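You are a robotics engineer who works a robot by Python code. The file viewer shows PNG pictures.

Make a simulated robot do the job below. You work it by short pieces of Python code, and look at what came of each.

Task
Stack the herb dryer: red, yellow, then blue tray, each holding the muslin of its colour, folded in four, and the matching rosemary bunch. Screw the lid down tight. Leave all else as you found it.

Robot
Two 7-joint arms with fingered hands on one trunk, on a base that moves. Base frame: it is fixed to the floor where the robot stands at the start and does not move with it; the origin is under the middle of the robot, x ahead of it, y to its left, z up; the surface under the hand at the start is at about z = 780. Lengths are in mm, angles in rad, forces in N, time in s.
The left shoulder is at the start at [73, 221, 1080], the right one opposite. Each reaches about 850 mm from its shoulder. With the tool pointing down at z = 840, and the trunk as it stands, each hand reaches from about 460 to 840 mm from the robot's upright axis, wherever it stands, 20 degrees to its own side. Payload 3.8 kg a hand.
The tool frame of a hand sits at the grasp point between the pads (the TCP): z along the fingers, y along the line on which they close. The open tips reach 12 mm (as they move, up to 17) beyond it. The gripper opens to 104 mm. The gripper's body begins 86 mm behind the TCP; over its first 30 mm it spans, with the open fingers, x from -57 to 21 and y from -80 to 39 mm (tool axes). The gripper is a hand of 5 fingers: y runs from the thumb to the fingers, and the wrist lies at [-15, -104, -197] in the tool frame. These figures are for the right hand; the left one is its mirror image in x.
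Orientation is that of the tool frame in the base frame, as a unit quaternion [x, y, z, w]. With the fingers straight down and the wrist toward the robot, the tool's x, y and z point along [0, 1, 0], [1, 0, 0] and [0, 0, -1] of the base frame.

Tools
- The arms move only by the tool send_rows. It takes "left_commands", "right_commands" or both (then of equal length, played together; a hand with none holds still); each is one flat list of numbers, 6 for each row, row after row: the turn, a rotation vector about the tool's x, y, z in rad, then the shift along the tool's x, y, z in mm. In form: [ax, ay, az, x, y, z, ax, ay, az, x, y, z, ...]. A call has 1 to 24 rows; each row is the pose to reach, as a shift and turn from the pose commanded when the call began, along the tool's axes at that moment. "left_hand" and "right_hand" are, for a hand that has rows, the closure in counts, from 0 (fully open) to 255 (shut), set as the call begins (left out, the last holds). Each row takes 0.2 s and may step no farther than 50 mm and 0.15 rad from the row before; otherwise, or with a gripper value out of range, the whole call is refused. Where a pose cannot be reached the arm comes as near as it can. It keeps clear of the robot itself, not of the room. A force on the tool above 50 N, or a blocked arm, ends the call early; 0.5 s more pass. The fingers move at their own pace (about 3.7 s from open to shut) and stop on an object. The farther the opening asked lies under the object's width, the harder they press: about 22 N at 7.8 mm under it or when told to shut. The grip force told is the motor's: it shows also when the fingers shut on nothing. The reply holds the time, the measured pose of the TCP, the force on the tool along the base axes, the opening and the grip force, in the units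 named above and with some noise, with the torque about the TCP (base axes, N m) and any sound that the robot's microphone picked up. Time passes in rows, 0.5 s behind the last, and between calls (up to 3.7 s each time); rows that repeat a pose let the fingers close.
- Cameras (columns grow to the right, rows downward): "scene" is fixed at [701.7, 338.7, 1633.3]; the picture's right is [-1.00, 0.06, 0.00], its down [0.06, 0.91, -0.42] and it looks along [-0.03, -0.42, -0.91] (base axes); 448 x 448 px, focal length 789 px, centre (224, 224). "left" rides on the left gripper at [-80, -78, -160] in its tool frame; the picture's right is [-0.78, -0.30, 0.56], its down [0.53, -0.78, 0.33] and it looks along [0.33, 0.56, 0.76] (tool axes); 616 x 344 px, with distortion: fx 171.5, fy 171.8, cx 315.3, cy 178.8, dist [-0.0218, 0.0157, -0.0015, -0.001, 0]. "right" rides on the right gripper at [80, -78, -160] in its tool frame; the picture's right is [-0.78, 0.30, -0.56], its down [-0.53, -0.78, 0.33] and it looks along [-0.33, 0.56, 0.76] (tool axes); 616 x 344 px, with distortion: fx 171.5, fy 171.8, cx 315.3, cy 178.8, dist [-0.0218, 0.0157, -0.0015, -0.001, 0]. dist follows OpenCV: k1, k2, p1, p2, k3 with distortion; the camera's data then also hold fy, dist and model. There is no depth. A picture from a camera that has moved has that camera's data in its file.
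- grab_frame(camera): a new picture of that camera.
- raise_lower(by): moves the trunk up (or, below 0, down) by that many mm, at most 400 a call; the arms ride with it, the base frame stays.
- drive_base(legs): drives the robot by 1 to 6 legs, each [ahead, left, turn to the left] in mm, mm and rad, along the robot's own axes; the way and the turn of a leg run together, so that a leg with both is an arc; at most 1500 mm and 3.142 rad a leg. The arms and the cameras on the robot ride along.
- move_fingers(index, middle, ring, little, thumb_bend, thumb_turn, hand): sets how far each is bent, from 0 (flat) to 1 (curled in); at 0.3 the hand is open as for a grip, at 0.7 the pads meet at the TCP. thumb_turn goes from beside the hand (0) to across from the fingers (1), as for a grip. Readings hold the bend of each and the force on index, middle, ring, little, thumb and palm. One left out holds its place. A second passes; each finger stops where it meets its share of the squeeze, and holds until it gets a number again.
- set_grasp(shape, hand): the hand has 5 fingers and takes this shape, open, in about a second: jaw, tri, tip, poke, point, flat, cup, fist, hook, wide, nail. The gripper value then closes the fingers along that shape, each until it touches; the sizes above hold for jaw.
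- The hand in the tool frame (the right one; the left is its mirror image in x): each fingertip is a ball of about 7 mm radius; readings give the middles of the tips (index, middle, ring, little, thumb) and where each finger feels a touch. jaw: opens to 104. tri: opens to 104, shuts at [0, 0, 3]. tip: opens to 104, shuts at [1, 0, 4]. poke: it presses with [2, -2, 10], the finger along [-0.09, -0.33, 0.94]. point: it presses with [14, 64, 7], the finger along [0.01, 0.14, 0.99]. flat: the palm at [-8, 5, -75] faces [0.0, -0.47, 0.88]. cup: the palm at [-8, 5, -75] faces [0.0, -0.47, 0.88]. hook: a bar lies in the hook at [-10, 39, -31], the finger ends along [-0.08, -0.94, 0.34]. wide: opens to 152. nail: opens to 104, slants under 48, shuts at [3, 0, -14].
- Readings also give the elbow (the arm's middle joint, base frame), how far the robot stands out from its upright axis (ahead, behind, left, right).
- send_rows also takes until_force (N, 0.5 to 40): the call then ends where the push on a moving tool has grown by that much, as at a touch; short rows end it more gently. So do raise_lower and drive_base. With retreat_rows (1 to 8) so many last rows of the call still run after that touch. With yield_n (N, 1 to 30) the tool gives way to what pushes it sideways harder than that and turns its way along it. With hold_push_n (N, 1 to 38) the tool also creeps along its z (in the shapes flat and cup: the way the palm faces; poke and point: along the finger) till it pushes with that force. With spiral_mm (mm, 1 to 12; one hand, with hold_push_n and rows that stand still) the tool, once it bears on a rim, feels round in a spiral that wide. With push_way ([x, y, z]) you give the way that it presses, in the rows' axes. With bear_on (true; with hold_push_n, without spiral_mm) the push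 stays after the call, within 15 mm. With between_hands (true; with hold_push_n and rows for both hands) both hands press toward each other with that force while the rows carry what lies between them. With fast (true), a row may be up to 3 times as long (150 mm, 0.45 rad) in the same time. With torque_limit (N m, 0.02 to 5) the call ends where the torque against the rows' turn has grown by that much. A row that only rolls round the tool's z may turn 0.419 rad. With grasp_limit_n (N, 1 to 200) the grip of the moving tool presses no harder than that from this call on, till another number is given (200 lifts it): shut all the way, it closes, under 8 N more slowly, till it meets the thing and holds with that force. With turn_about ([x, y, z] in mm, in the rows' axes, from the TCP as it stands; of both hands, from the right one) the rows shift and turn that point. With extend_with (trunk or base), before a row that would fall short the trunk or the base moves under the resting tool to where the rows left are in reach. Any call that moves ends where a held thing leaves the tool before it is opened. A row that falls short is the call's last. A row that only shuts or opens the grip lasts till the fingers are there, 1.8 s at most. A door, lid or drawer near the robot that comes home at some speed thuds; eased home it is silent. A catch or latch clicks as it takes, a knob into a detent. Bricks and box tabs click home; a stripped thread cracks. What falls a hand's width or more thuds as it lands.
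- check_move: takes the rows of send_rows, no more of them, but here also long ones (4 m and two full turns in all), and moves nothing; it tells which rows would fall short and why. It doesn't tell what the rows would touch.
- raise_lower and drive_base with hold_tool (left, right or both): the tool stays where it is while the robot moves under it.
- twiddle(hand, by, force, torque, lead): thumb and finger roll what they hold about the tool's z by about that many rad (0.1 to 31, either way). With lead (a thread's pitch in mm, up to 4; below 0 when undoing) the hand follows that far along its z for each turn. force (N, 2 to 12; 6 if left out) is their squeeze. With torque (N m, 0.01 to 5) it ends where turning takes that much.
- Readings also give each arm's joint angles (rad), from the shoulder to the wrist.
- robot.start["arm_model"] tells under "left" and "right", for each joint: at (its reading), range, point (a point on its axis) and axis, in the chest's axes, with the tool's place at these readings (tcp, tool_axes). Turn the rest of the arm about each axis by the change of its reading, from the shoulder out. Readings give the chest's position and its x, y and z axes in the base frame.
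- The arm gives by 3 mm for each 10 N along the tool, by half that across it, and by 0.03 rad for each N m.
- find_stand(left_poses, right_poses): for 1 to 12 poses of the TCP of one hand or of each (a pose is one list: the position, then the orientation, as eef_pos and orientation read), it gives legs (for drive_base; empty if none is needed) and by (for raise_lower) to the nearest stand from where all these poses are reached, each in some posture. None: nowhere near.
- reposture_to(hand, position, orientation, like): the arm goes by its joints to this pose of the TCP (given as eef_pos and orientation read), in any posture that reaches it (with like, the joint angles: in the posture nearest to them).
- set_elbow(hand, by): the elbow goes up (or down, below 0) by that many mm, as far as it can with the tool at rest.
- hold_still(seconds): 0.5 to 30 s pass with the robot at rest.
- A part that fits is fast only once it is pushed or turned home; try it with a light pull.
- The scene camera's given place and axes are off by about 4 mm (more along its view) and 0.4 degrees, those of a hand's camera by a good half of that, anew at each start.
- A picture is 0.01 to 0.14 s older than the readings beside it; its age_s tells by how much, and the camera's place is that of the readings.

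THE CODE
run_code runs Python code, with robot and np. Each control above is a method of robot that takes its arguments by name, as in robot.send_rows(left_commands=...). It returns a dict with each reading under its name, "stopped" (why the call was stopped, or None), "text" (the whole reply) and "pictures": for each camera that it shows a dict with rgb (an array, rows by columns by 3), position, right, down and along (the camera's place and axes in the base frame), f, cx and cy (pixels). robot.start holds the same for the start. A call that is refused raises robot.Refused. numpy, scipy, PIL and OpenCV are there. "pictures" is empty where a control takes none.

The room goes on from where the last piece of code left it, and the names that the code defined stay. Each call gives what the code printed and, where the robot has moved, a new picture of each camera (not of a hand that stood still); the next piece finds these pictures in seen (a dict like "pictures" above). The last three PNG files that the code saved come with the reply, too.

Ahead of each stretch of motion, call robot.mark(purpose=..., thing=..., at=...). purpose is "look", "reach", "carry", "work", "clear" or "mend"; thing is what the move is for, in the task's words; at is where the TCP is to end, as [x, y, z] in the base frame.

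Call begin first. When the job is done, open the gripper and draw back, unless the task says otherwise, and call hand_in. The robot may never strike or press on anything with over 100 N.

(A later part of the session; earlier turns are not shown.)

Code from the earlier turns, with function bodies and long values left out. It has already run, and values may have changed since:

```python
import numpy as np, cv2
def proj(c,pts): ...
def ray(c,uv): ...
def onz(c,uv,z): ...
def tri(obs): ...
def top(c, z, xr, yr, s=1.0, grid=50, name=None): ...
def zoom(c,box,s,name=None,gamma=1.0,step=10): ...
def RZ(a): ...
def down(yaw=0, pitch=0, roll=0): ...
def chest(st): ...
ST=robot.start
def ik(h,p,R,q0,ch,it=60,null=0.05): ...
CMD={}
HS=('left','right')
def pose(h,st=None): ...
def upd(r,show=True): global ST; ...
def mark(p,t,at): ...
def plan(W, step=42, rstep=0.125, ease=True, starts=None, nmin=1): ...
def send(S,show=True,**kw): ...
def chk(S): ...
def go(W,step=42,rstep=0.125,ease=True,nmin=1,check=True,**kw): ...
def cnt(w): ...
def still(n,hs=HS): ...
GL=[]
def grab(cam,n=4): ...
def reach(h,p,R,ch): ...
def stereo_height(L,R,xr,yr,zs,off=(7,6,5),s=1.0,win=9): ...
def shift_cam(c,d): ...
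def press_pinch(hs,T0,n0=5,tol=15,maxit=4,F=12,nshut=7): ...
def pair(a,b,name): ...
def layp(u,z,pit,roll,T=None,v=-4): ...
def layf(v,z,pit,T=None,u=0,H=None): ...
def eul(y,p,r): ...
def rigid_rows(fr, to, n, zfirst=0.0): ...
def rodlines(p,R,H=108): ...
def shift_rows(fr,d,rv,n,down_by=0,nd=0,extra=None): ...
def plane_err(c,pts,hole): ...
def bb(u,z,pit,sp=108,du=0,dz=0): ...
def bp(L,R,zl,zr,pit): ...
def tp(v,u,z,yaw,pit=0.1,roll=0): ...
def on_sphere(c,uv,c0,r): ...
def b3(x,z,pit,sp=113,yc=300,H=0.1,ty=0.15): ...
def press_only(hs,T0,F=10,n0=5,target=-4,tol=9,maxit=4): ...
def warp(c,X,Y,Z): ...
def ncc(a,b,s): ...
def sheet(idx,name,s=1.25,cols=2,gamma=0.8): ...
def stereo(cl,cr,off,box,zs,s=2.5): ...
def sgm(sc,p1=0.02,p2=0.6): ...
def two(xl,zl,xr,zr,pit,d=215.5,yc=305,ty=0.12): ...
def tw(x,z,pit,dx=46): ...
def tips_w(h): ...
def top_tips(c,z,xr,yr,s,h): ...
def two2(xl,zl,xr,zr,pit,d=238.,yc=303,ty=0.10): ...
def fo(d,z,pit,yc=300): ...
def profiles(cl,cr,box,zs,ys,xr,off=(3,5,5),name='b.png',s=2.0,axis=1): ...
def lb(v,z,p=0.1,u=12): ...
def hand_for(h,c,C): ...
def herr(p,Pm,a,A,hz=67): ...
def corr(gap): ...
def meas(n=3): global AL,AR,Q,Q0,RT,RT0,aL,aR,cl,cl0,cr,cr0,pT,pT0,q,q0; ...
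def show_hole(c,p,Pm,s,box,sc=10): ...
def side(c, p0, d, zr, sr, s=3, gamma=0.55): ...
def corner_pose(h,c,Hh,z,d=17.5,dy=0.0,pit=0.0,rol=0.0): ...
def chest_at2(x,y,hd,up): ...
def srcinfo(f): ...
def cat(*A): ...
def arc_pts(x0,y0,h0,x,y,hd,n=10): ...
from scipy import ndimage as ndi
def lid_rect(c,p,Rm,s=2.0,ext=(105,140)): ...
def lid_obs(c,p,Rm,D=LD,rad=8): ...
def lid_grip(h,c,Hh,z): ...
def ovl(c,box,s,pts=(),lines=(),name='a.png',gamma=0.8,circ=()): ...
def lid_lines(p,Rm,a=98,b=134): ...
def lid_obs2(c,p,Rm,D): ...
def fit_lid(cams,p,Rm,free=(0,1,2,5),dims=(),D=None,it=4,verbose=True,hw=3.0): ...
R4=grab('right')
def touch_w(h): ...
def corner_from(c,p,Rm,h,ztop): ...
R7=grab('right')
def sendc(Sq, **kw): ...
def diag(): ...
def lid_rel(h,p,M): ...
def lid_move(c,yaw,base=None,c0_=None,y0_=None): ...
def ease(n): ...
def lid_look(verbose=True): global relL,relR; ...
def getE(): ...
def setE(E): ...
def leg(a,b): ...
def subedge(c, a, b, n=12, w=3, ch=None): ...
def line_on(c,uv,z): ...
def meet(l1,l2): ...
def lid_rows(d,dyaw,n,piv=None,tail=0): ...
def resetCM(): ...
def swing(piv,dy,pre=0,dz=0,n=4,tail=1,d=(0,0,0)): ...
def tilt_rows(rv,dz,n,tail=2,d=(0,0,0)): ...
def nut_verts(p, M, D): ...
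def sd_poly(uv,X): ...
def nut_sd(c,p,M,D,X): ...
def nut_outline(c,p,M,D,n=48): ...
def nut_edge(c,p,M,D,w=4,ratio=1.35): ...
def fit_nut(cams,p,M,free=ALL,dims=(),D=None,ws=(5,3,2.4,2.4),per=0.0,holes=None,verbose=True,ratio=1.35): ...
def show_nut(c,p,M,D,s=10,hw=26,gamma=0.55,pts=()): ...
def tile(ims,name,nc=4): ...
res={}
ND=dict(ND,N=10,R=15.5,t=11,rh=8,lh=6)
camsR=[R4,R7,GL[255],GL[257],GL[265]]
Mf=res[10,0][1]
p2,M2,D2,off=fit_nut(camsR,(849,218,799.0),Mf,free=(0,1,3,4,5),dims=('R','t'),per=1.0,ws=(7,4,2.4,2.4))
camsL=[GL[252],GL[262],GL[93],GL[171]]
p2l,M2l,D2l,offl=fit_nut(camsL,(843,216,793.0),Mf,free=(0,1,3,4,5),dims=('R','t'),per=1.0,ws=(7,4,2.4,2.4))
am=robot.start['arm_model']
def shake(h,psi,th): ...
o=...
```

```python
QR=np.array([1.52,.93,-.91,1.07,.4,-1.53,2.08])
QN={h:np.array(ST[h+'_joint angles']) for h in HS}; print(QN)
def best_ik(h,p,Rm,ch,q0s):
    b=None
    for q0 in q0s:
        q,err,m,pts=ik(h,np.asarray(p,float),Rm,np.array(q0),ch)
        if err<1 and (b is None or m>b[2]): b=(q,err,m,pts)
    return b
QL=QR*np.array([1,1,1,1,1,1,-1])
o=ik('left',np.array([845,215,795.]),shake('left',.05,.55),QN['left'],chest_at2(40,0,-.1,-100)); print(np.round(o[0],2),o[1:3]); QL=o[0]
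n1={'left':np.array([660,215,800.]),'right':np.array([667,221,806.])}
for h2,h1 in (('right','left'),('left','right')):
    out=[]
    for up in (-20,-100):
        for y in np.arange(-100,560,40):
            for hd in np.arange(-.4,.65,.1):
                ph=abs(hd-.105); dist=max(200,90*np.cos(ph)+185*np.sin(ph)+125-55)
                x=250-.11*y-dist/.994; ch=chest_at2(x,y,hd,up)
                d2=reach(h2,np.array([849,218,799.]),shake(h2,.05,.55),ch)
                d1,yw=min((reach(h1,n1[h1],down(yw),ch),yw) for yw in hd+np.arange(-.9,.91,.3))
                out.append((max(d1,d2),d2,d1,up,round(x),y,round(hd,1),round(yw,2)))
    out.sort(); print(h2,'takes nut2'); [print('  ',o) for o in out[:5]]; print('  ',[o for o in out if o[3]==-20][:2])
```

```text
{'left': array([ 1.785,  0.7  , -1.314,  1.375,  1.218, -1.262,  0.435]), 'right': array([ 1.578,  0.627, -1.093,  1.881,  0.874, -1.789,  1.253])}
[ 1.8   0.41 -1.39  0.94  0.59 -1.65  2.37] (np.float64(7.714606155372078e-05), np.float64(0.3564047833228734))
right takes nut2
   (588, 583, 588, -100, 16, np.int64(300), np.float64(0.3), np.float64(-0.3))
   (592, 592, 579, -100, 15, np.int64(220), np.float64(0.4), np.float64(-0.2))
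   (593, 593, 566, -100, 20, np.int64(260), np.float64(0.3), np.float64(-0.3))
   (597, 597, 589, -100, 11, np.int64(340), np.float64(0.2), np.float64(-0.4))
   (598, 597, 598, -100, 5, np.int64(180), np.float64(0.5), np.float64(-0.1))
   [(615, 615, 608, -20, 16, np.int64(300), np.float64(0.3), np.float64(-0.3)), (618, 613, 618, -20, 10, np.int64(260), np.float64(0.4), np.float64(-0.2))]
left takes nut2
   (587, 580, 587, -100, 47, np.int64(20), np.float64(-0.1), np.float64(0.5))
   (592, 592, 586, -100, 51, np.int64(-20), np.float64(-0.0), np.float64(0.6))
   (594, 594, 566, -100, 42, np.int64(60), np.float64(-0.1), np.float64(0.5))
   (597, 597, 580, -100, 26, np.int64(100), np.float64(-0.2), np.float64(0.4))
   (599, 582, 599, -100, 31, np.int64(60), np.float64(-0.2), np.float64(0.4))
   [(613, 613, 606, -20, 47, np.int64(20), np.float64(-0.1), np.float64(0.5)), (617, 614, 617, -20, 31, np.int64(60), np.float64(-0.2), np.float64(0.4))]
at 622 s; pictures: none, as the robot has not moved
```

```python
ch0=chest(ST); NS=(30,-70,-0.3); chN=chest_at2(*NS,-20)
def tst(nm,h,p,Rm,ch,q0s=None):
    b=best_ik(h,p,Rm,ch,q0s or [QN[h],QL if h=='left' else QR])
    print(nm,np.round(p),'d',reach(h,np.asarray(p,float),Rm,ch),'none' if b is None else ('margin %.2f'%b[2],b[0].round(2)))
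for yw in (0,.3,.6): tst('nut1 %.1f'%yw,'left',(660,215,803),down(yw),ch0)
for yw in (-1.6,-1.2,-.8,-.4,0,.4): tst('near %.1f'%yw,'left',(355,-338,960),down(yw),ch0)
tst('nut2','left',(846,215,795),shake('left',.06,.5),chN)
for yw in (-1.6,-1.2,-.8,-.4,0,.4): tst('far %.1f'%yw,'left',(580,-281,960),down(yw),chN)
pl,Rl=pose('left'); pr,Rr=pose('right')
Wt={'left':[(pl+[0,3,38],Rl),(np.array([590,-60,955.]),down(-0.25)),(np.array([652,195,880.]),down(0.25)),(np.array([660,215,850.]),down(0.3))],
    'right':[(pr+[-1,-2,40],Rr),(np.array([345,-500,990.]),down(-0.5)),(np.array([295,-610,1005.]),down(-0.5)),(np.array([285,-630,1005.]),down(-0.5))]}
St=plan(Wt,step=38); print(len(St['left']),chk(St))
for a,b in zip(St['left'],St['right']): print(a[0].round(),b[0].round())
```

```text
nut1 0.0 [660 215 803] d 593 ('margin 0.79', array([ 1.63,  1.09, -1.44,  0.82,  1.51, -0.83,  0.04]))
nut1 0.3 [660 215 803] d 583 ('margin 0.88', array([ 1.63,  1.09, -1.46,  0.92,  1.21, -0.9 ,  0.55]))
nut1 0.6 [660 215 803] d 583 ('margin 0.88', array([ 1.64,  1.04, -1.45,  0.91,  1.01, -1.05,  0.93]))
near -1.6 [ 355 -338  960] d 460 ('margin 0.84', array([ 1.98,  0.6 , -1.48,  1.68,  1.85, -1.1 , -0.22]))
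near -1.2 [ 355 -338  960] d 427 ('margin 0.69', array([ 1.79,  0.59, -1.25,  1.82,  1.41, -1.26,  0.34]))
near -0.8 [ 355 -338  960] d 411 ('margin 0.61', array([ 1.94,  0.57, -1.42,  1.9 ,  1.25, -1.32,  0.88]))
near -0.4 [ 355 -338  960] d 413 ('margin 0.42', array([ 1.93,  0.46, -1.4 ,  1.89,  1.11, -1.59,  1.29]))
near 0.0 [ 355 -338  960] d 435 ('margin 0.40', array([ 2.23,  0.32, -1.7 ,  1.79,  1.32, -1.61,  1.74]))
near 0.4 [ 355 -338  960] d 470 ('margin 0.40', array([ 2.45,  0.12, -1.94,  1.63,  1.63, -1.61,  2.07]))
nut2 [846 215 795] d 583 ('margin 0.56', array([ 1.57,  0.75, -1.41,  0.91,  0.63, -1.45,  2.36]))
far -1.6 [ 580 -281  960] d 529 ('margin 0.79', array([ 1.95,  0.39, -1.47,  1.3 ,  1.89, -1.15, -0.41]))
far -1.2 [ 580 -281  960] d 497 ('margin 0.84', array([ 1.95,  0.44, -1.46,  1.49,  1.57, -1.11,  0.18]))
far -0.8 [ 580 -281  960] d 479 ('margin 0.76', array([ 1.94,  0.41, -1.44,  1.58,  1.27, -1.25,  0.72]))
far -0.4 [ 580 -281  960] d 481 ('margin 0.52', array([ 1.93,  0.32, -1.42,  1.57,  1.09, -1.49,  1.14]))
far 0.0 [ 580 -281  960] d 501 ('margin 0.40', array([ 2.08,  0.2 , -1.6 ,  1.47,  1.18, -1.61,  1.54]))
far 0.4 [ 580 -281  960] d 535 ('margin 0.39', array([ 2.31, -0.  , -1.91,  1.27,  1.53, -1.62,  1.87]))
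check: every row is in reach
14 True
[ 569. -193.  946.] [ 371. -432.  946.]
[ 571. -179.  963.] [ 368. -440.  974.]
[ 576. -141.  961.] [ 361. -459.  982.]
[ 582. -104.  959.] [ 353. -478.  986.]
[589. -67. 956.] [ 346. -497.  989.]
[596. -30. 951.] [ 339. -513.  993.]
[603.   7. 946.] [ 333. -528.  996.]
[611.  43. 939.] [ 327. -541.  998.]
[620.  79. 930.] [ 321. -554. 1001.]
[629. 114. 919.] [ 315. -568. 1003.]
[638. 148. 906.] [ 308. -583. 1004.]
[647. 181. 889.] [ 300. -600. 1005.]
[657. 207. 865.] [ 290. -621. 1005.]
[660. 215. 850.] [ 285. -630. 1005.]
at 622 s; pictures: scene
```

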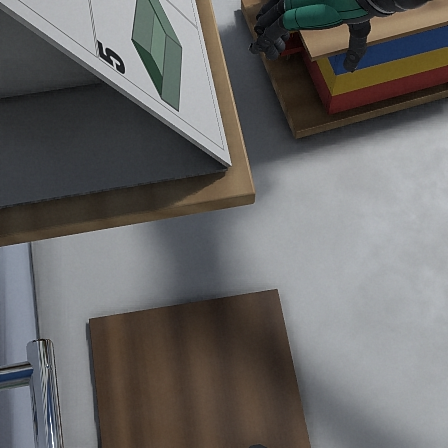

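```python
mark('reach','lid nut',[660,215,803])
CMD.clear()
r=send(cat({h:[(pose(h)[0]+[0,0,7],pose(h)[1])] for h in HS},St))
r=robot.set_grasp(shape='tip',hand='left'); upd(r)
print(ST['left_fingertips'],ST['left_bend'])
N1=grab('left'); SC7=grab('scene'); RX=grab('right')
zoom(N1,(250,140,400,290),6,'a.png',0.6)
```

```text
t 625.3 stopped: None base [-139.7, -167.4, -0.302]
  l [659.7 216.3 851. ] [ 0.307  0.001 -0.002] F [0.4, 0.7, 1.0] T [-0.11, 0.11, -0.08] w 66.1 g 0.1 [0.0, 0.0, 0.0, 0.1, 0.0, 0.0] el [226.0, 212.8, 1040.0]
  r [ 284.5 -630.7 1004.3] [-0.5   -0.004 -0.002] F [-0.3, 0.6, 0.4] T [-0.08, -0.03, -0.04] w 65.5 g 0.0 [0.0, 0.1, 0.0, 0.0, 0.0, 0.1] el [-87.1, -691.2, 1046.0]
  >> left joints allow a turn about the tool's z of: [0.698, -0.873]
  >> right joints allow a turn about the tool's z of: [2.269, -2.094]
  >> stops so far: 2, the hardest at 72 N
t 626.2 stopped: None base [-139.7, -167.4, -0.302]
  l [659.6 216.2 851.2] [ 0.307  0.001 -0.002] F [0.3, 0.7, 0.8] T [-0.12, 0.09, -0.08] w 97.2 g 0.0 [0.0, 0.0, 0.0, 0.0, 0.0, 0.1] el [224.8, 213.0, 1040.1]
  r [ 284.6 -630.5 1004.4] [-0.5   -0.004 -0.002] F [-0.3, 0.5, 0.3] T [-0.06, -0.03, -0.03] w 65.5 g 0.1 [0.0, 0.0, 0.0, 0.0, 0.0, 0.0] el [-87.1, -691.2, 1046.0]
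  >> stops so far: 2, the hardest at 72 N
[[0.0, 57.5, 2.2], [9.2, -3.3, -42.5], [25.3, -7.4, -54.2], [36.9, -9.0, -58.3], [0.3, -58.8, 2.0]] [0.31, 0.9, 0.94, 0.94, 0.33, 0.98]
at 629 s; pictures: scene, right, left, a.png
```

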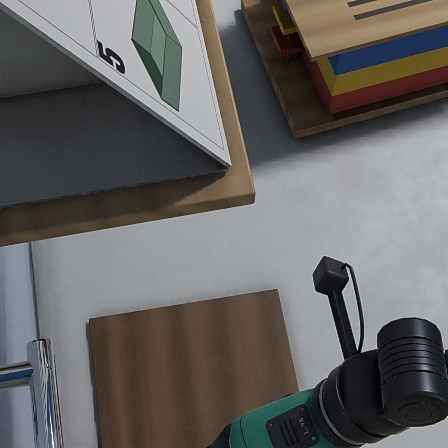

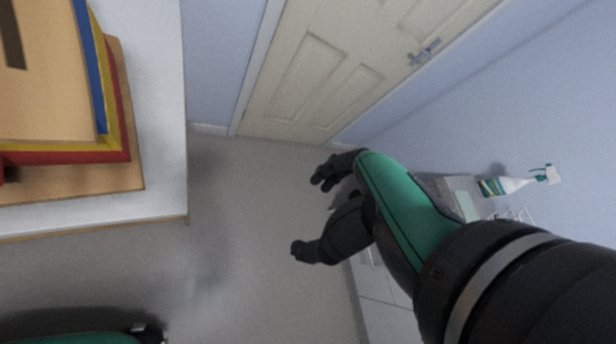

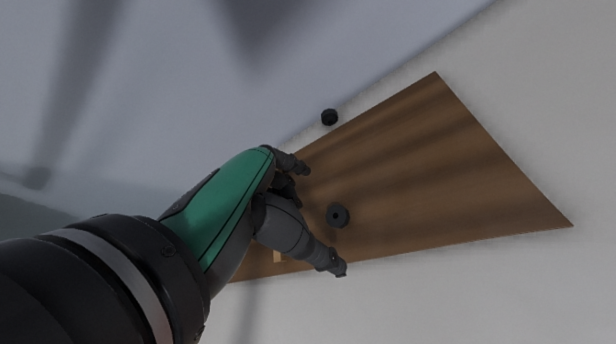

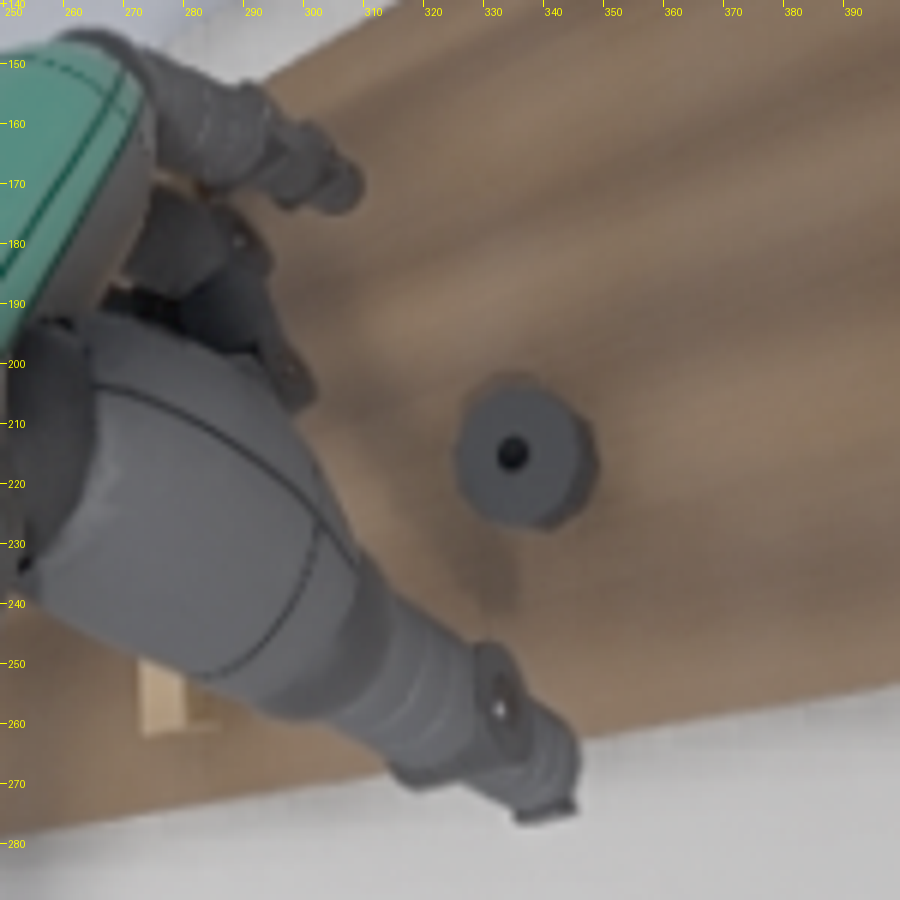

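```python
for z in (802,805,808,811): print(z,onz(N1,(334.7,215.2),z).round(1))
# top face outline by colour (grey against brown)
def nut_top_fit(c,uv,z):
    p=onz(c,uv,z); im=np.asarray(c['rgb'],float); rs=[]
    for a in np.arange(0,6.28,.105):
        t=np.arange(9,22,.1); X=p+t[:,None]*np.array([np.cos(a),np.sin(a),0]); q=proj(c,X)
        pr=np.stack([ndi.map_coordinates(im[...,j],[q[:,1],q[:,0]],order=3) for j in range(3)],1); f=pr[:,2]-pr[:,0]*.5
        lo=f[-15:].mean(); hi=f[:15].mean(); k=np.argmax(f<(hi*.6+lo*.4)); rs.append((a,t[k]))
    return p,np.array(rs)
p,rs=nut_top_fit(N1,(334.7,215.2),805); print(rs[:,1].round(1)); print(np.median(rs[:,1]))
ph=np.angle(((rs[:,1]-np.median(rs[:,1])).clip(-1,1)*np.exp(10j*rs[:,0])).sum())/10; print('vertex at',ph)
top(N1,805,(630,700),(180,250),10,10,'a.png')
u,v=proj(N1,p2l[None])[0]; print(u,v)
p2n,M2n,_,_=fit_nut([N1],p2l,M2l,free=(0,1,5),D=D2l,ws=(5,3,2.4))
tile([show_nut(N1,p2n,M2n,D2l,14,20)],'b.png')
```

```text
802 [663.1 220.3 802. ]
805 [662.3 218.8 805. ]
808 [661.5 217.3 808. ]
811 [660.7 215.8 811. ]
[14.6 14.8 14.3 14.3 14.5 14.2 14.2 14.1 14.1 14.2 13.7 14.1 13.7 13.9 14.1 14.  14.3 13.8 14.2 13.8 13.8 13.7 13.7 14.  14.1 14.4 15.3 16.  15.8 16.1 16.3 17.  16.  16.  16.1 16.3 16.5 16.7 16.3
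 16.4 16.  16.3 16.7 16.3 16.1 16.1 16.  15.9 16.  16.3 15.9 15.6 15.2 15.1 15.2 15.3 15.  14.7 14.7 14.4]
15.04999999999998
vertex at 0.24144748010541806
330.0053143500203 116.43937007865335
nut [848.5 217.1 793. ] axis [0.999 0.022 0.045] x [ 0.05 -0.08 -1.  ] n 48 mad 0.090 {'R': 15.68, 't': 13.41, 'rh': 8.0, 'lh': 6.0, 'N': 10.0}
at 629 s; pictures: a.png, b.png
```

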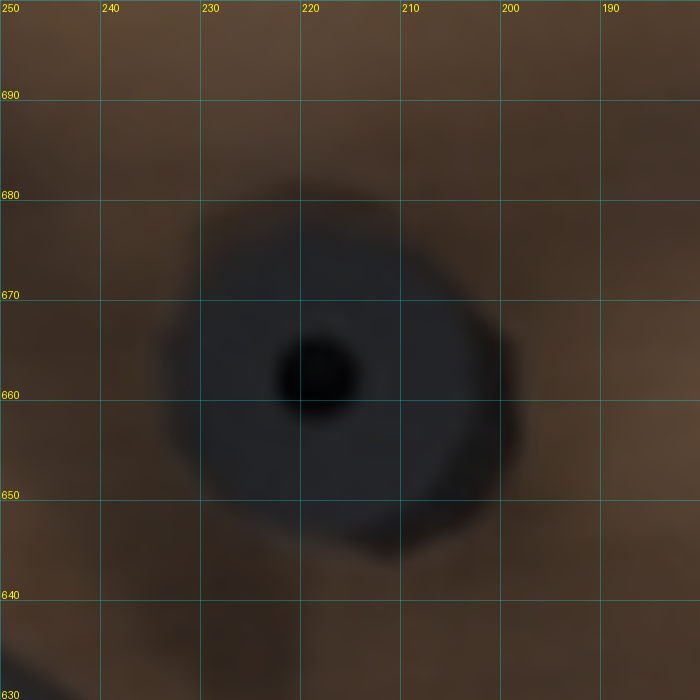

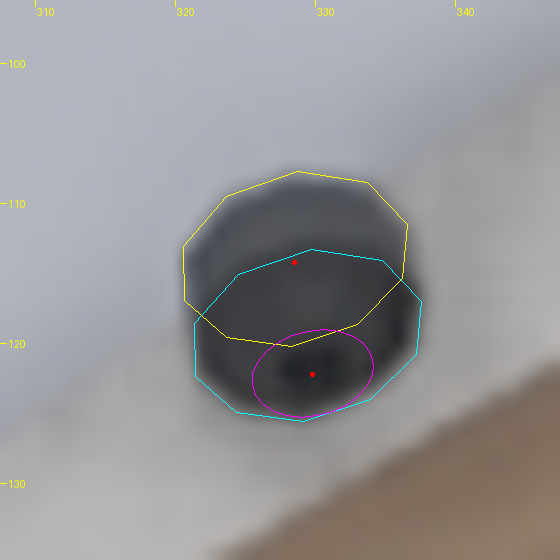

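```python
g=np.array([662.3,218.8,803.5]); Rg=down(0.3)
r=go({'left':[(g+[0,0,22],Rg),(g,Rg)]},step=9,left_hand=cnt(54),until_force=4)
N2=grab('left'); print(ST['left_fingertips'],ST['left_bend'])
ovl(N2,(270,160,370,260),9,circ=[(t,7) for t in tips_w('left')[[0,4]]],pts=[np.array([662.3,218.8,805])],name='a.png',gamma=0.6)
```

```text
check: every row is in reach
t 634.4 stopped: None base [-139.7, -167.4, -0.302]
  l [661.5 218.5 803.3] [0.297 0.004 0.005] F [0.1, 0.9, 0.7] T [-0.12, 0.05, -0.07] w 53.5 g 0.1 [0.0, 0.0, 0.0, 0.0, 0.0, 0.0] el [228.0, 208.1, 1024.1]
  >> left joints allow a turn about the tool's z of: [0.698, -0.873]
  >> stops so far: 2, the hardest at 72 N
[[0.1, 34.0, 3.5], [7.4, -4.1, -46.6], [25.2, -7.9, -55.8], [35.7, -8.4, -62.1], [-0.6, -35.6, 2.9]] [0.49, 0.93, 0.95, 0.96, 0.49, 1.0]
at 634 s; pictures: scene, left, a.png
```

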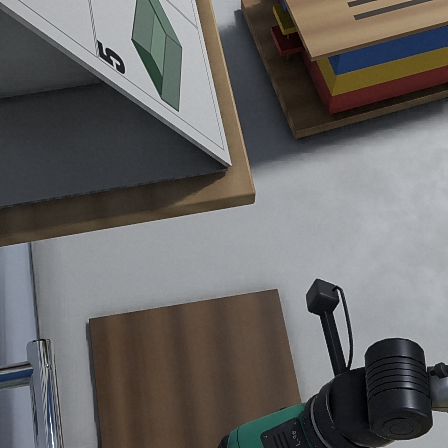

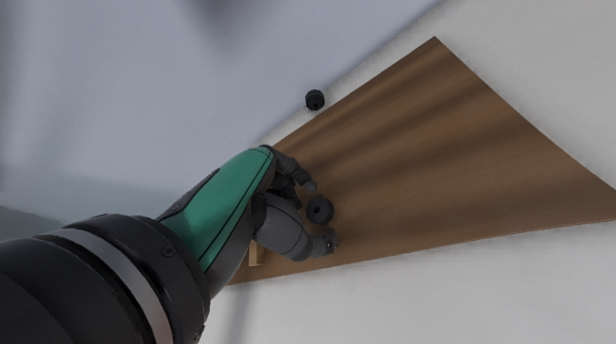

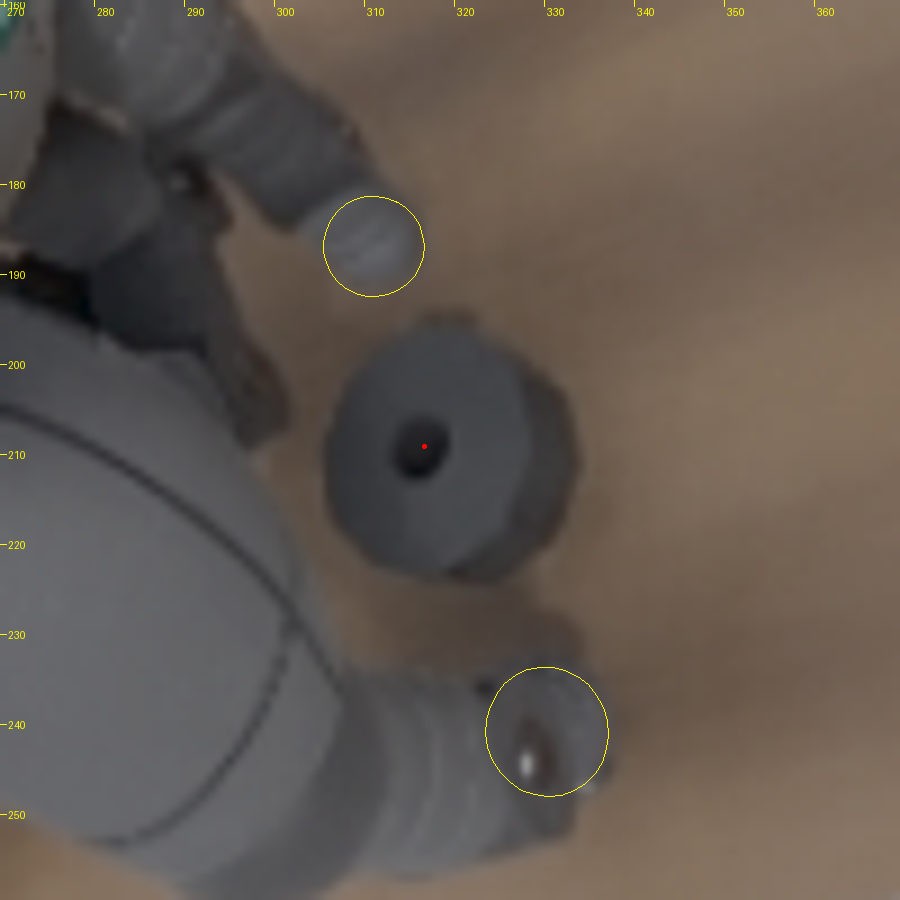

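```python
print(tri([(N1,(334.7,215.2)),(N2,(316.3,209.2))]))
r=send(still(4,('left',)),left_hand=255,grasp_limit_n=9)
N3=grab('left'); print(ST['left_fingertips'],ST['left_touch'],ST['left_bend'])
ovl(N3,(280,170,360,250),10,circ=[(t,7) for t in tips_w('left')[[0,4]]],pts=[np.array([662.3,218.8,805])]+touch_w('left'),name='a.png',gamma=0.6)
```

```text
(array([661.4, 217.3, 808.1]), array([0.1, 0.1]))
t 636.6 stopped: None base [-139.7, -167.4, -0.302]
  l [661.5 218.8 803.2] [0.297 0.004 0.005] F [0.2, 0.9, 0.6] T [-0.11, 0.06, -0.07] w 22.0 g 9.0 [9.2, 0.0, 0.0, 0.0, 9.1, 0.0] el [228.0, 208.1, 1024.1]
  >> left joints allow a turn about the tool's z of: [0.698, -0.873]
  >> stops so far: 2, the hardest at 72 N
[[-0.5, 17.1, 4.0], [7.7, -3.6, -56.2], [24.7, -6.4, -64.3], [36.3, -7.1, -68.8], [-0.5, -22.1, 3.3]] [[-0.9, 12.9, 4.3], None, None, None, [1.2, -17.1, 3.2]] [0.61, 0.99, 1.0, 1.0, 0.6, 1.0]
at 637 s; pictures: scene, left, a.png
```

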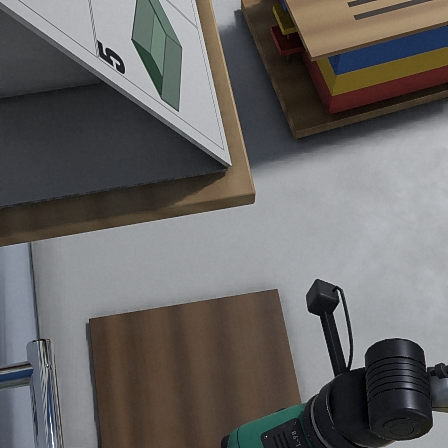

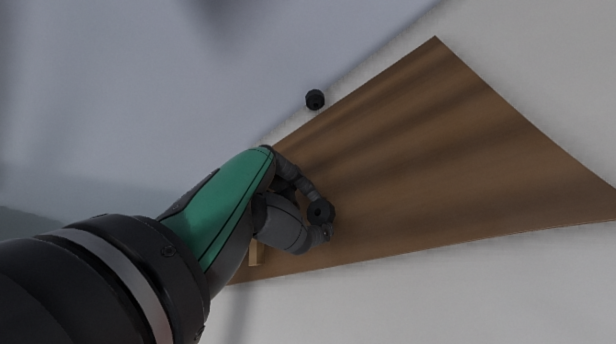

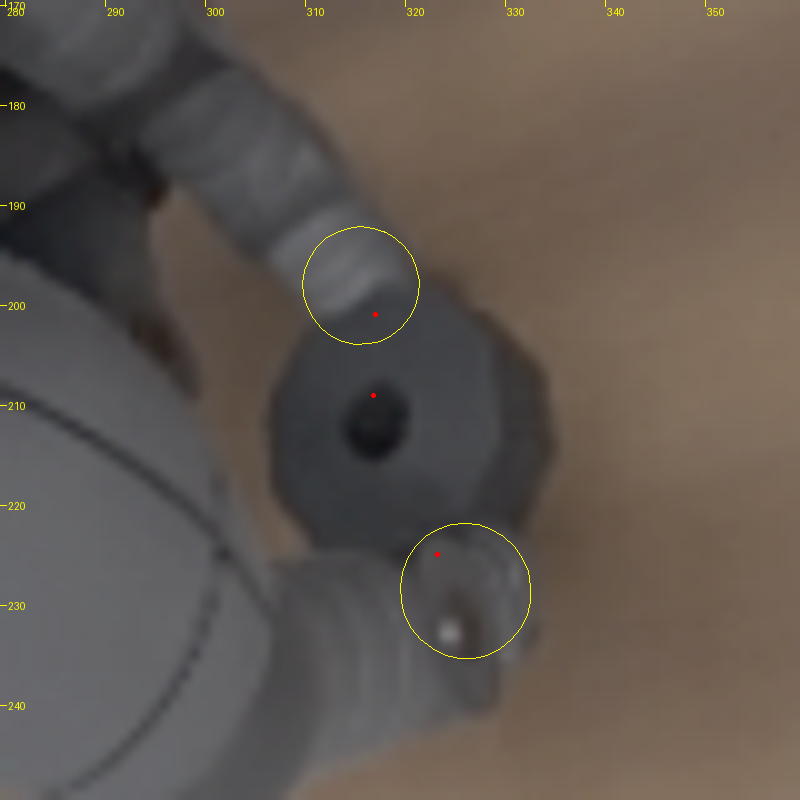

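```python
def in_tool(h,c,uv,z):
    p,Rm=pose(h,c['st']); o=Rm.T@(np.array(c['position'])-p); d=Rm.T@ray(c,uv); return o+d*(z-o[2])/d[2]
for z in (-4,-2,0,2): print(in_tool('left',N3,(317,211.5),z).round(1))
mark('carry','lid nut',[355,-338,966])
p,Rm=pose('left')
Wt={'left':[(p+[0,0,22],Rm),(np.array([610,110,905.]),down(0.15)),(np.array([470,-140,990.]),down(-0.3)),(np.array([365,-320,995.]),down(-0.57)),(np.array([355,-338,988.]),down(-0.6))]}
St=plan(Wt,step=38); St=cat({'left':[(p+[0,0,5],Rm)]},St)
for a in St['left']: print(a[0].round(),end=' ')
if chk(St): r=send(St)
N4=grab('left'); print(ST['left_fingertips'],ST['left_touch'])
zoom(N4,(280,170,380,260),9,'a.png',0.6)
```

```text
[-0.6 -3.  -4. ]
[ 0.5 -2.  -2. ]
[ 1.5 -1.   0. ]
[ 2.5 -0.   2. ]
[662. 219. 808.] [662. 219. 824.] [654. 203. 855.] [641. 175. 874.] [627. 144. 889.] [612. 113. 903.] [596.  83. 918.] [580.  53. 933.] [563.  23. 946.] [546.  -8. 959.] [529. -38. 970.] [511. -69. 979.] [ 493. -101.  986.] [ 474. -133.  990.] [ 456. -165.  991.] [ 437. -197.  992.] [ 418. -229.  994.] [ 399. -260.  994.] [ 381. -292.  995.] [ 362. -325.  994.] [ 355. -338.  988.] check: every row is in reach
t 641.3 stopped: None base [-139.7, -167.4, -0.302]
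  l [ 355.4 -338.7  990.4] [-0.599 -0.003 -0.005] F [0.5, 1.4, 0.4] T [-0.16, 0.08, -0.11] w 22.0 g 9.4 [9.2, 0.0, 0.0, 0.0, 9.2, 0.1] el [295.1, 48.9, 1094.2]
  >> left joints allow a turn about the tool's z of: [2.443, -2.269]
  >> stops so far: 2, the hardest at 72 N
[[-0.5, 17.1, 4.0], [8.2, -2.7, -57.8], [25.5, -5.7, -64.8], [37.2, -5.7, -70.0], [-0.5, -22.1, 3.3]] [[-0.7, 12.6, 3.8], None, None, None, [0.3, -16.6, 3.0]]
at 641 s; pictures: scene, left, a.png
```

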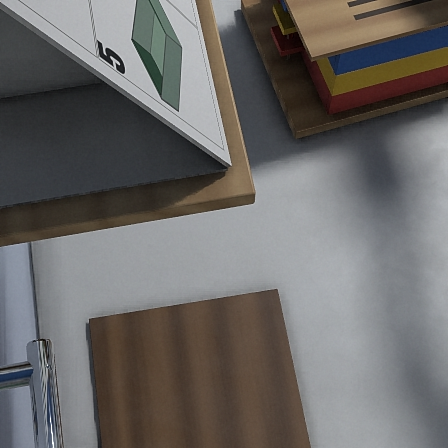

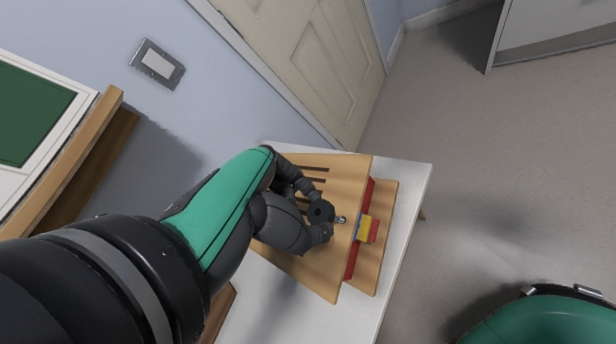

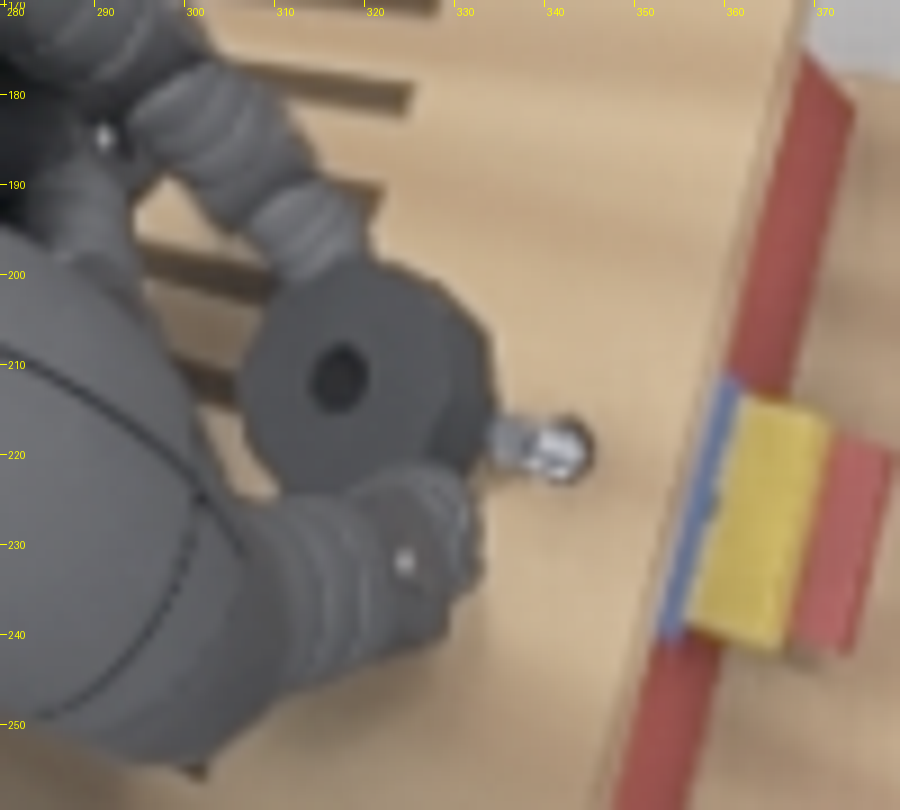

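```python
zoom(N4,(290,140,400,320),5,'a.png',0.8)
e_end=np.r_[subedge(N4,(367.5,170),(359.5,205),10,1.5),subedge(N4,(349,245),(337,296),10,1.5)]
e_r=subedge(N4,(366,154.2),(300,152.7),12,2); e_l=subedge(N4,(329,300.5),(265,260),12,2)
for z in (939,931):
    l0=line_on(N4,e_end,z); l1=line_on(N4,e_r,z); l2=line_on(N4,e_l,z)
    a,b=meet(l0,l1),meet(l0,l2)
    print(z,'width',np.linalg.norm(a-b).round(1),'mid',((a+b)/2).round(1),[np.arctan2(l[1][1],l[1][0]).round(3) for l in (l0,l1,l2)],'hole',onz(N4,(342.3,219.6),z).round(1))
for z in (943,946,949): print('tip',onz(N4,(335.8,218.3),z).round(1))
p,Rm=pose('left'); print('nut axis at',(p+Rm@np.array([0.3,-2.1,18])).round(1))
```

```text
939 width 195.9 mid [ 331.3 -345.1] [np.float64(-1.308), np.float64(0.266), np.float64(0.241)] hole [ 349.4 -340.1  939. ]
931 width 203.3 mid [ 334.5 -344.5] [np.float64(-1.308), np.float64(0.266), np.float64(0.241)] hole [ 353.3 -339.3  931. ]
tip [ 356.7 -337.3  943. ]
tip [ 355.1 -337.7  946. ]
tip [ 353.4 -338.   949. ]
nut axis at [ 353.7 -337.3  972.4]
at 641 s; pictures: a.png
```

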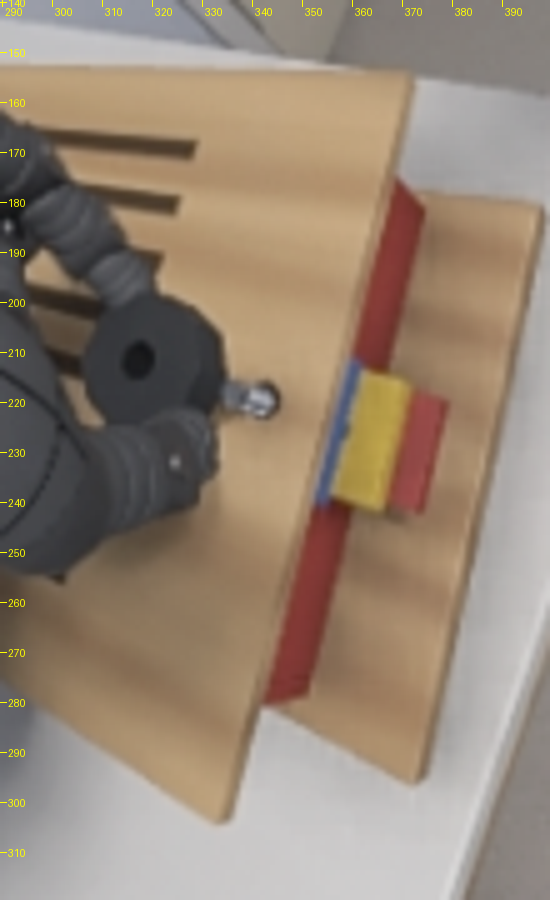

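```python
p,Rm=pose('left'); d=np.array([0.5,-0.7,0])
Sq={'left':[(p+d*min(1,k/2+.5)+[0,0,z-p[2]],Rm) for k,z in enumerate([985,978,973,970,968,966,964,962,960,958,956,954])]}
r=send(Sq,until_force=2)
N5=grab('left'); print(ST['left_fingertips'],ST['left_touch'])
zoom(N5,(290,180,360,250),12,'a.png',0.6)
```

```text
t 644.1 stopped: None base [-139.7, -167.4, -0.302]
  l [ 356.1 -339.1  954.1] [-0.599  0.001 -0.007] F [-0.3, 1.9, 0.9] T [-0.08, 0.12, -0.09] w 20.9 g 9.0 [8.8, 0.0, 0.1, 0.0, 9.9, 0.1] el [295.9, 53.0, 1074.9]
  >> left joints allow a turn about the tool's z of: [2.618, -2.443]
  >> stops so far: 2, the hardest at 72 N
[[-0.5, 17.1, 4.0], [8.2, -2.7, -57.8], [25.6, -3.3, -65.1], [37.2, -5.7, -70.0], [-0.8, -21.9, 4.4]] [[-1.2, 12.7, 3.6], None, None, None, [0.2, -17.1, 3.6]]
at 644 s; pictures: scene, left, a.png
```

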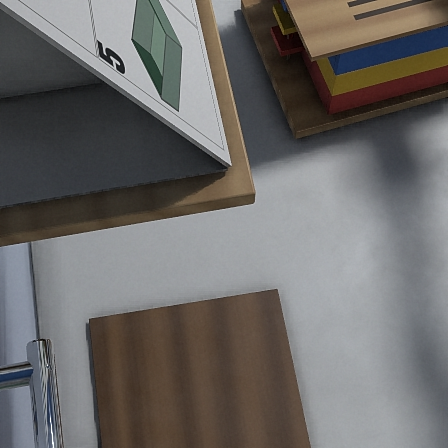

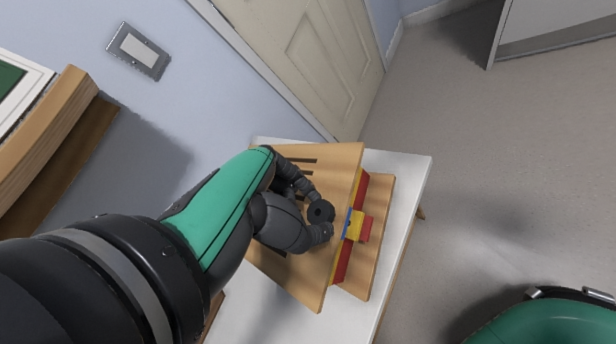

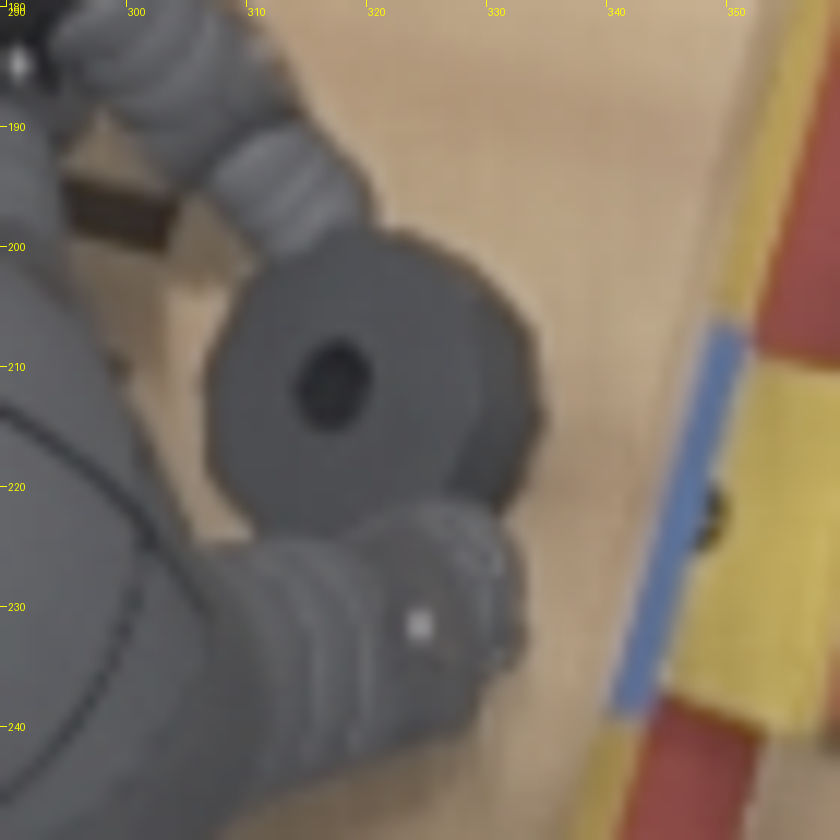

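```python
p,Rm=pose('left'); d=np.array([-0.3,0.2,0])
Sq={'left':[(p+d+[0,0,-z],Rm) for z in np.arange(1,10.1,1)]}
r=send(Sq,until_force=2.5)
N6=grab('left'); print(ST['left_fingertips'],ST['left_touch']); print(r['text'][-400:])
zoom(N6,(290,180,360,250),12,'a.png',0.6)
```

```text
t 645.7 stopped: stopped in row 5 (left hand): the force on the tool changed by as much as was asked; the commanded pose now lies on the row's line, as far along as the tool got base [-139.7, -167.4, -0.302]
  l [ 355.7 -338.9  952.2] [-0.599 -0.002 -0.008] F [-0.1, 1.2, 1.9] T [-0.07, 0.07, -0.06] w 20.8 g 9.0 [9.1, 0.0, 0.1, 0.1, 9.7, 0.0] el [296.0, 53.1, 1073.7]
  >> left joints allow a turn about the tool's z of: [2.618, -2.443]
  >> stops so far: 2, the hardest at 72 N
  >> stopped in row 5 (left hand): the force on the tool changed by as much as was asked; the commanded pose now lies on the row's line, as far along as the tool got
[[-0.5, 17.1, 4.0], [8.2, -2.7, -57.8], [25.6, -3.3, -65.1], [37.2, -5.7, -70.0], [-0.6, -22.5, 2.8]] [[-1.0, 13.0, 3.8], None, None, None, [1.0, -17.0, 4.1]]
ding: [-139.7, -167.4, -0.302]
stands out: [610.0, 390.0, 400.0, 560.0]
chest position: [-98.0, -178.1, 1067.7]
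chest axes: [[0.9249, -0.2882, -0.2482], [0.2975, 0.9547, 0.0], [0.2369, -0.0738, 0.9687]]
stops so far: 2, the hardest at 72 N
stopped in row 5 (left hand): the force on the tool changed by as much as was asked; the commanded pose now lies on the row's line, as far along as the tool got
at 646 s; pictures: scene, a.png
```

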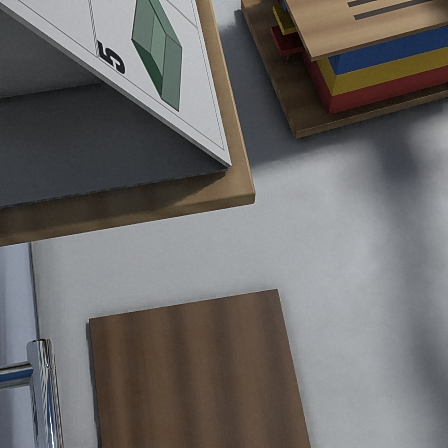

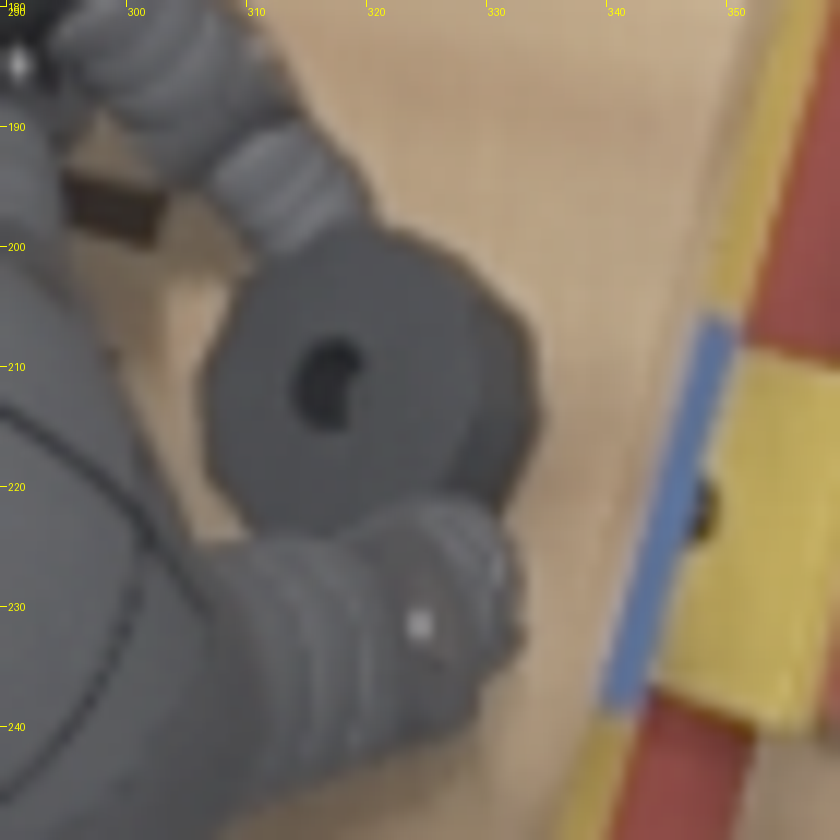

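```python
mark('work','lid nut',[355.7,-338.9,948])
r=robot.twiddle(hand='left',by=20,force=8,torque=0.25,lead=1.5); upd(r); CMD.clear()
print(r['text'])
N7=grab('left'); zoom(N7,(290,180,360,250),12,'a.png',0.6)
```

```text
t 705.0 stopped: None base [-139.7, -167.4, -0.302]
  l [ 356.1 -339.1  947.4] [-0.599  0.001 -0.007] F [-0.3, 0.8, 0.6] T [-0.08, 0.04, -0.07] w 25.0 g 0.0 [0.0, 0.0, 0.0, 0.0, 0.5, 0.0] el [295.9, 54.1, 1071.9]
  r [ 285.1 -630.6 1005.1] [-0.5   -0.004 -0.002] F [-0.6, 0.1, -0.1] T [-0.03, -0.1, 0.01] w 65.5 g 0.0 [0.1, 0.1, 0.0, 0.0, 0.0, 0.0] el [-84.9, -690.9, 1044.9]
  >> stops so far: 2, the hardest at 72 N
  >> fingers rolled: 19.6
  >> strokes: 30
clock: 705.0
left_eef_pos: [356.1, -339.1, 947.4]
left_orientation: [0.884, 0.467, -0.003, 0.002]
left_wrist_force: [-0.3, 0.8, 0.6]
left_torque: [-0.08, 0.04, -0.07]
left_grip_width: 25.0
left_finger_force: 0.0
left_shape: tip
left_bend: [0.59, 0.95, 0.97, 0.99, 0.64, 1.0]
left_finger forces: [0.0, 0.0, 0.0, 0.0, 0.5, 0.0]
left_fingertips: [[-5.3, 21.5, 5.2], [8.0, -3.1, -51.2], [25.0, -6.2, -59.7], [37.4, -7.4, -64.5], [5.5, -25.6, 3.8]]
left_touch: [-, -, -, -, [7.9, -16.1, 3.5]]
left_joint angles: [1.848, 0.511, -1.346, 1.913, 1.103, -1.48, 1.082]
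left_elbow: [295.9, 54.1, 1071.9]
right_eef_pos: [285.1, -630.6, 1005.1]
right_orientation: [0.86, 0.51, -0.002, -0.001]
right_wrist_force: [-0.6, 0.1, -0.1]
right_torque: [-0.03, -0.1, 0.01]
right_grip_width: 65.5
right_finger_force: 0.0
right_shape: tri
right_bend: [0.44, 0.45, 0.95, 0.96, 0.45, 0.99]
right_finger forces: [0.1, 0.1, 0.0, 0.0, 0.0, 0.0]
right_fingertips: [[8.8, 39.8, 4.2], [-9.3, 39.7, 4.2], [-25.2, -6.8, -55.9], [-35.9, -8.0, -61.8], [-0.6, -40.5, 3.2]]
right_joint angles: [1.564, 1.204, -0.834, 1.96, 1.168, -1.641, 0.799]
right_elbow: [-84.9, -690.9, 1044.9]
trunk travel left (down, up): [-147.0, 310.0]
robot x, y, heading: [-139.7, -167.4, -0.302]
stands out: [610.0, 390.0, 400.0, 560.0]
chest position: [-97.9, -178.3, 1067.7]
chest axes: [[0.9248, -0.2882, -0.2483], [0.2975, 0.9547, 0.0001], [0.237, -0.074, 0.9687]]
stops so far: 2, the hardest at 72 N
fingers rolled: 19.6
strokes: 30
at 706 s; pictures: scene, left, a.png
```

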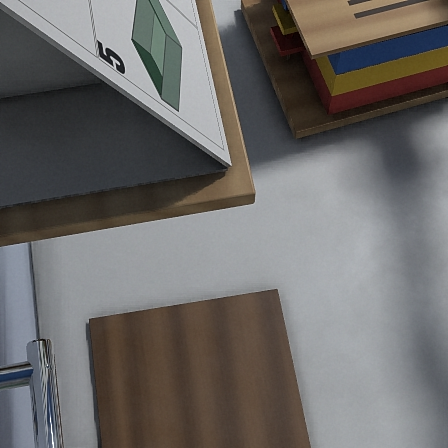

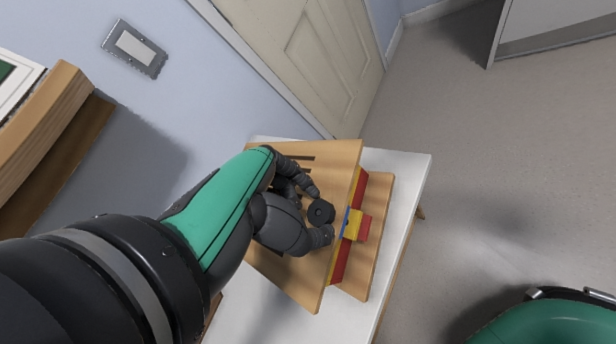

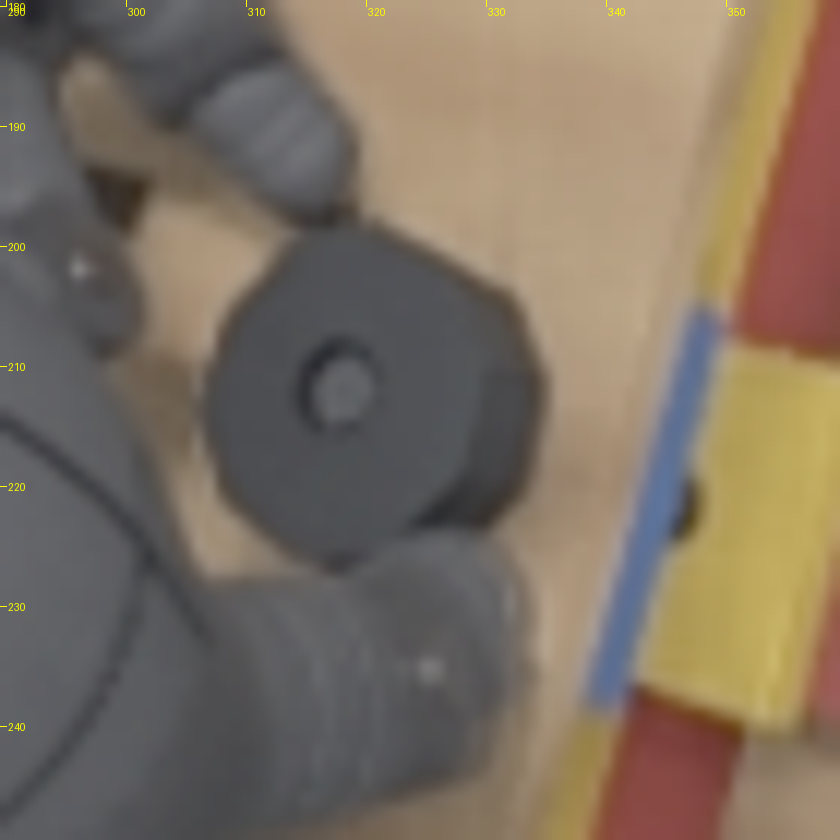

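```python
r=robot.twiddle(hand='left',by=10,force=8,torque=0.25,lead=1.5); upd(r); CMD.clear()
print(r['text'][-500:])
N8=grab('left'); zoom(N8,(290,180,360,250),12,'a.png',0.6)
```

```text
t 773.8 stopped: the twist at the wrist rose to the torque asked for base [-139.7, -167.4, -0.302]
  l [ 345.3 -351.   948.4] [-0.73   0.02   0.011] F [0.5, 1.0, 0.9] T [-0.09, 0.09, -0.1] w 55.9 g 0.0 [0.0, 0.0, 0.0, 0.1, 0.1, 0.1] el [296.0, 39.0, 1028.0]
  r [ 285.1 -630.5 1005. ] [-0.5   -0.004 -0.002] F [-0.3, -0.2, 0.0] T [0.01, -0.05, 0.02] w 65.5 g 0.0 [0.1, 0.0, 0.0, 0.0, 0.0, 0.0] el [-84.9, -690.9, 1044.9]
  >> stops so far: 2, the hardest at 72 N
  >> fingers rolled: 8.221
  >> strokes: 13
  >> stopped: the twist at the wrist rose to the torque asked for
t_joint angles: [1.564, 1.204, -0.834, 1.96, 1.168, -1.641, 0.799]
right_elbow: [-84.9, -690.9, 1044.9]
trunk travel left (down, up): [-147.0, 310.0]
robot x, y, heading: [-139.7, -167.4, -0.302]
stands out: [610.0, 390.0, 390.0, 560.0]
chest position: [-97.9, -178.2, 1067.7]
chest axes: [[0.9248, -0.2881, -0.2483], [0.2975, 0.9547, 0.0001], [0.237, -0.074, 0.9687]]
stops so far: 2, the hardest at 72 N
fingers rolled: 8.221
strokes: 13
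stopped: the twist at the wrist rose to the torque asked for
at 774 s; pictures: scene, left, a.png
```

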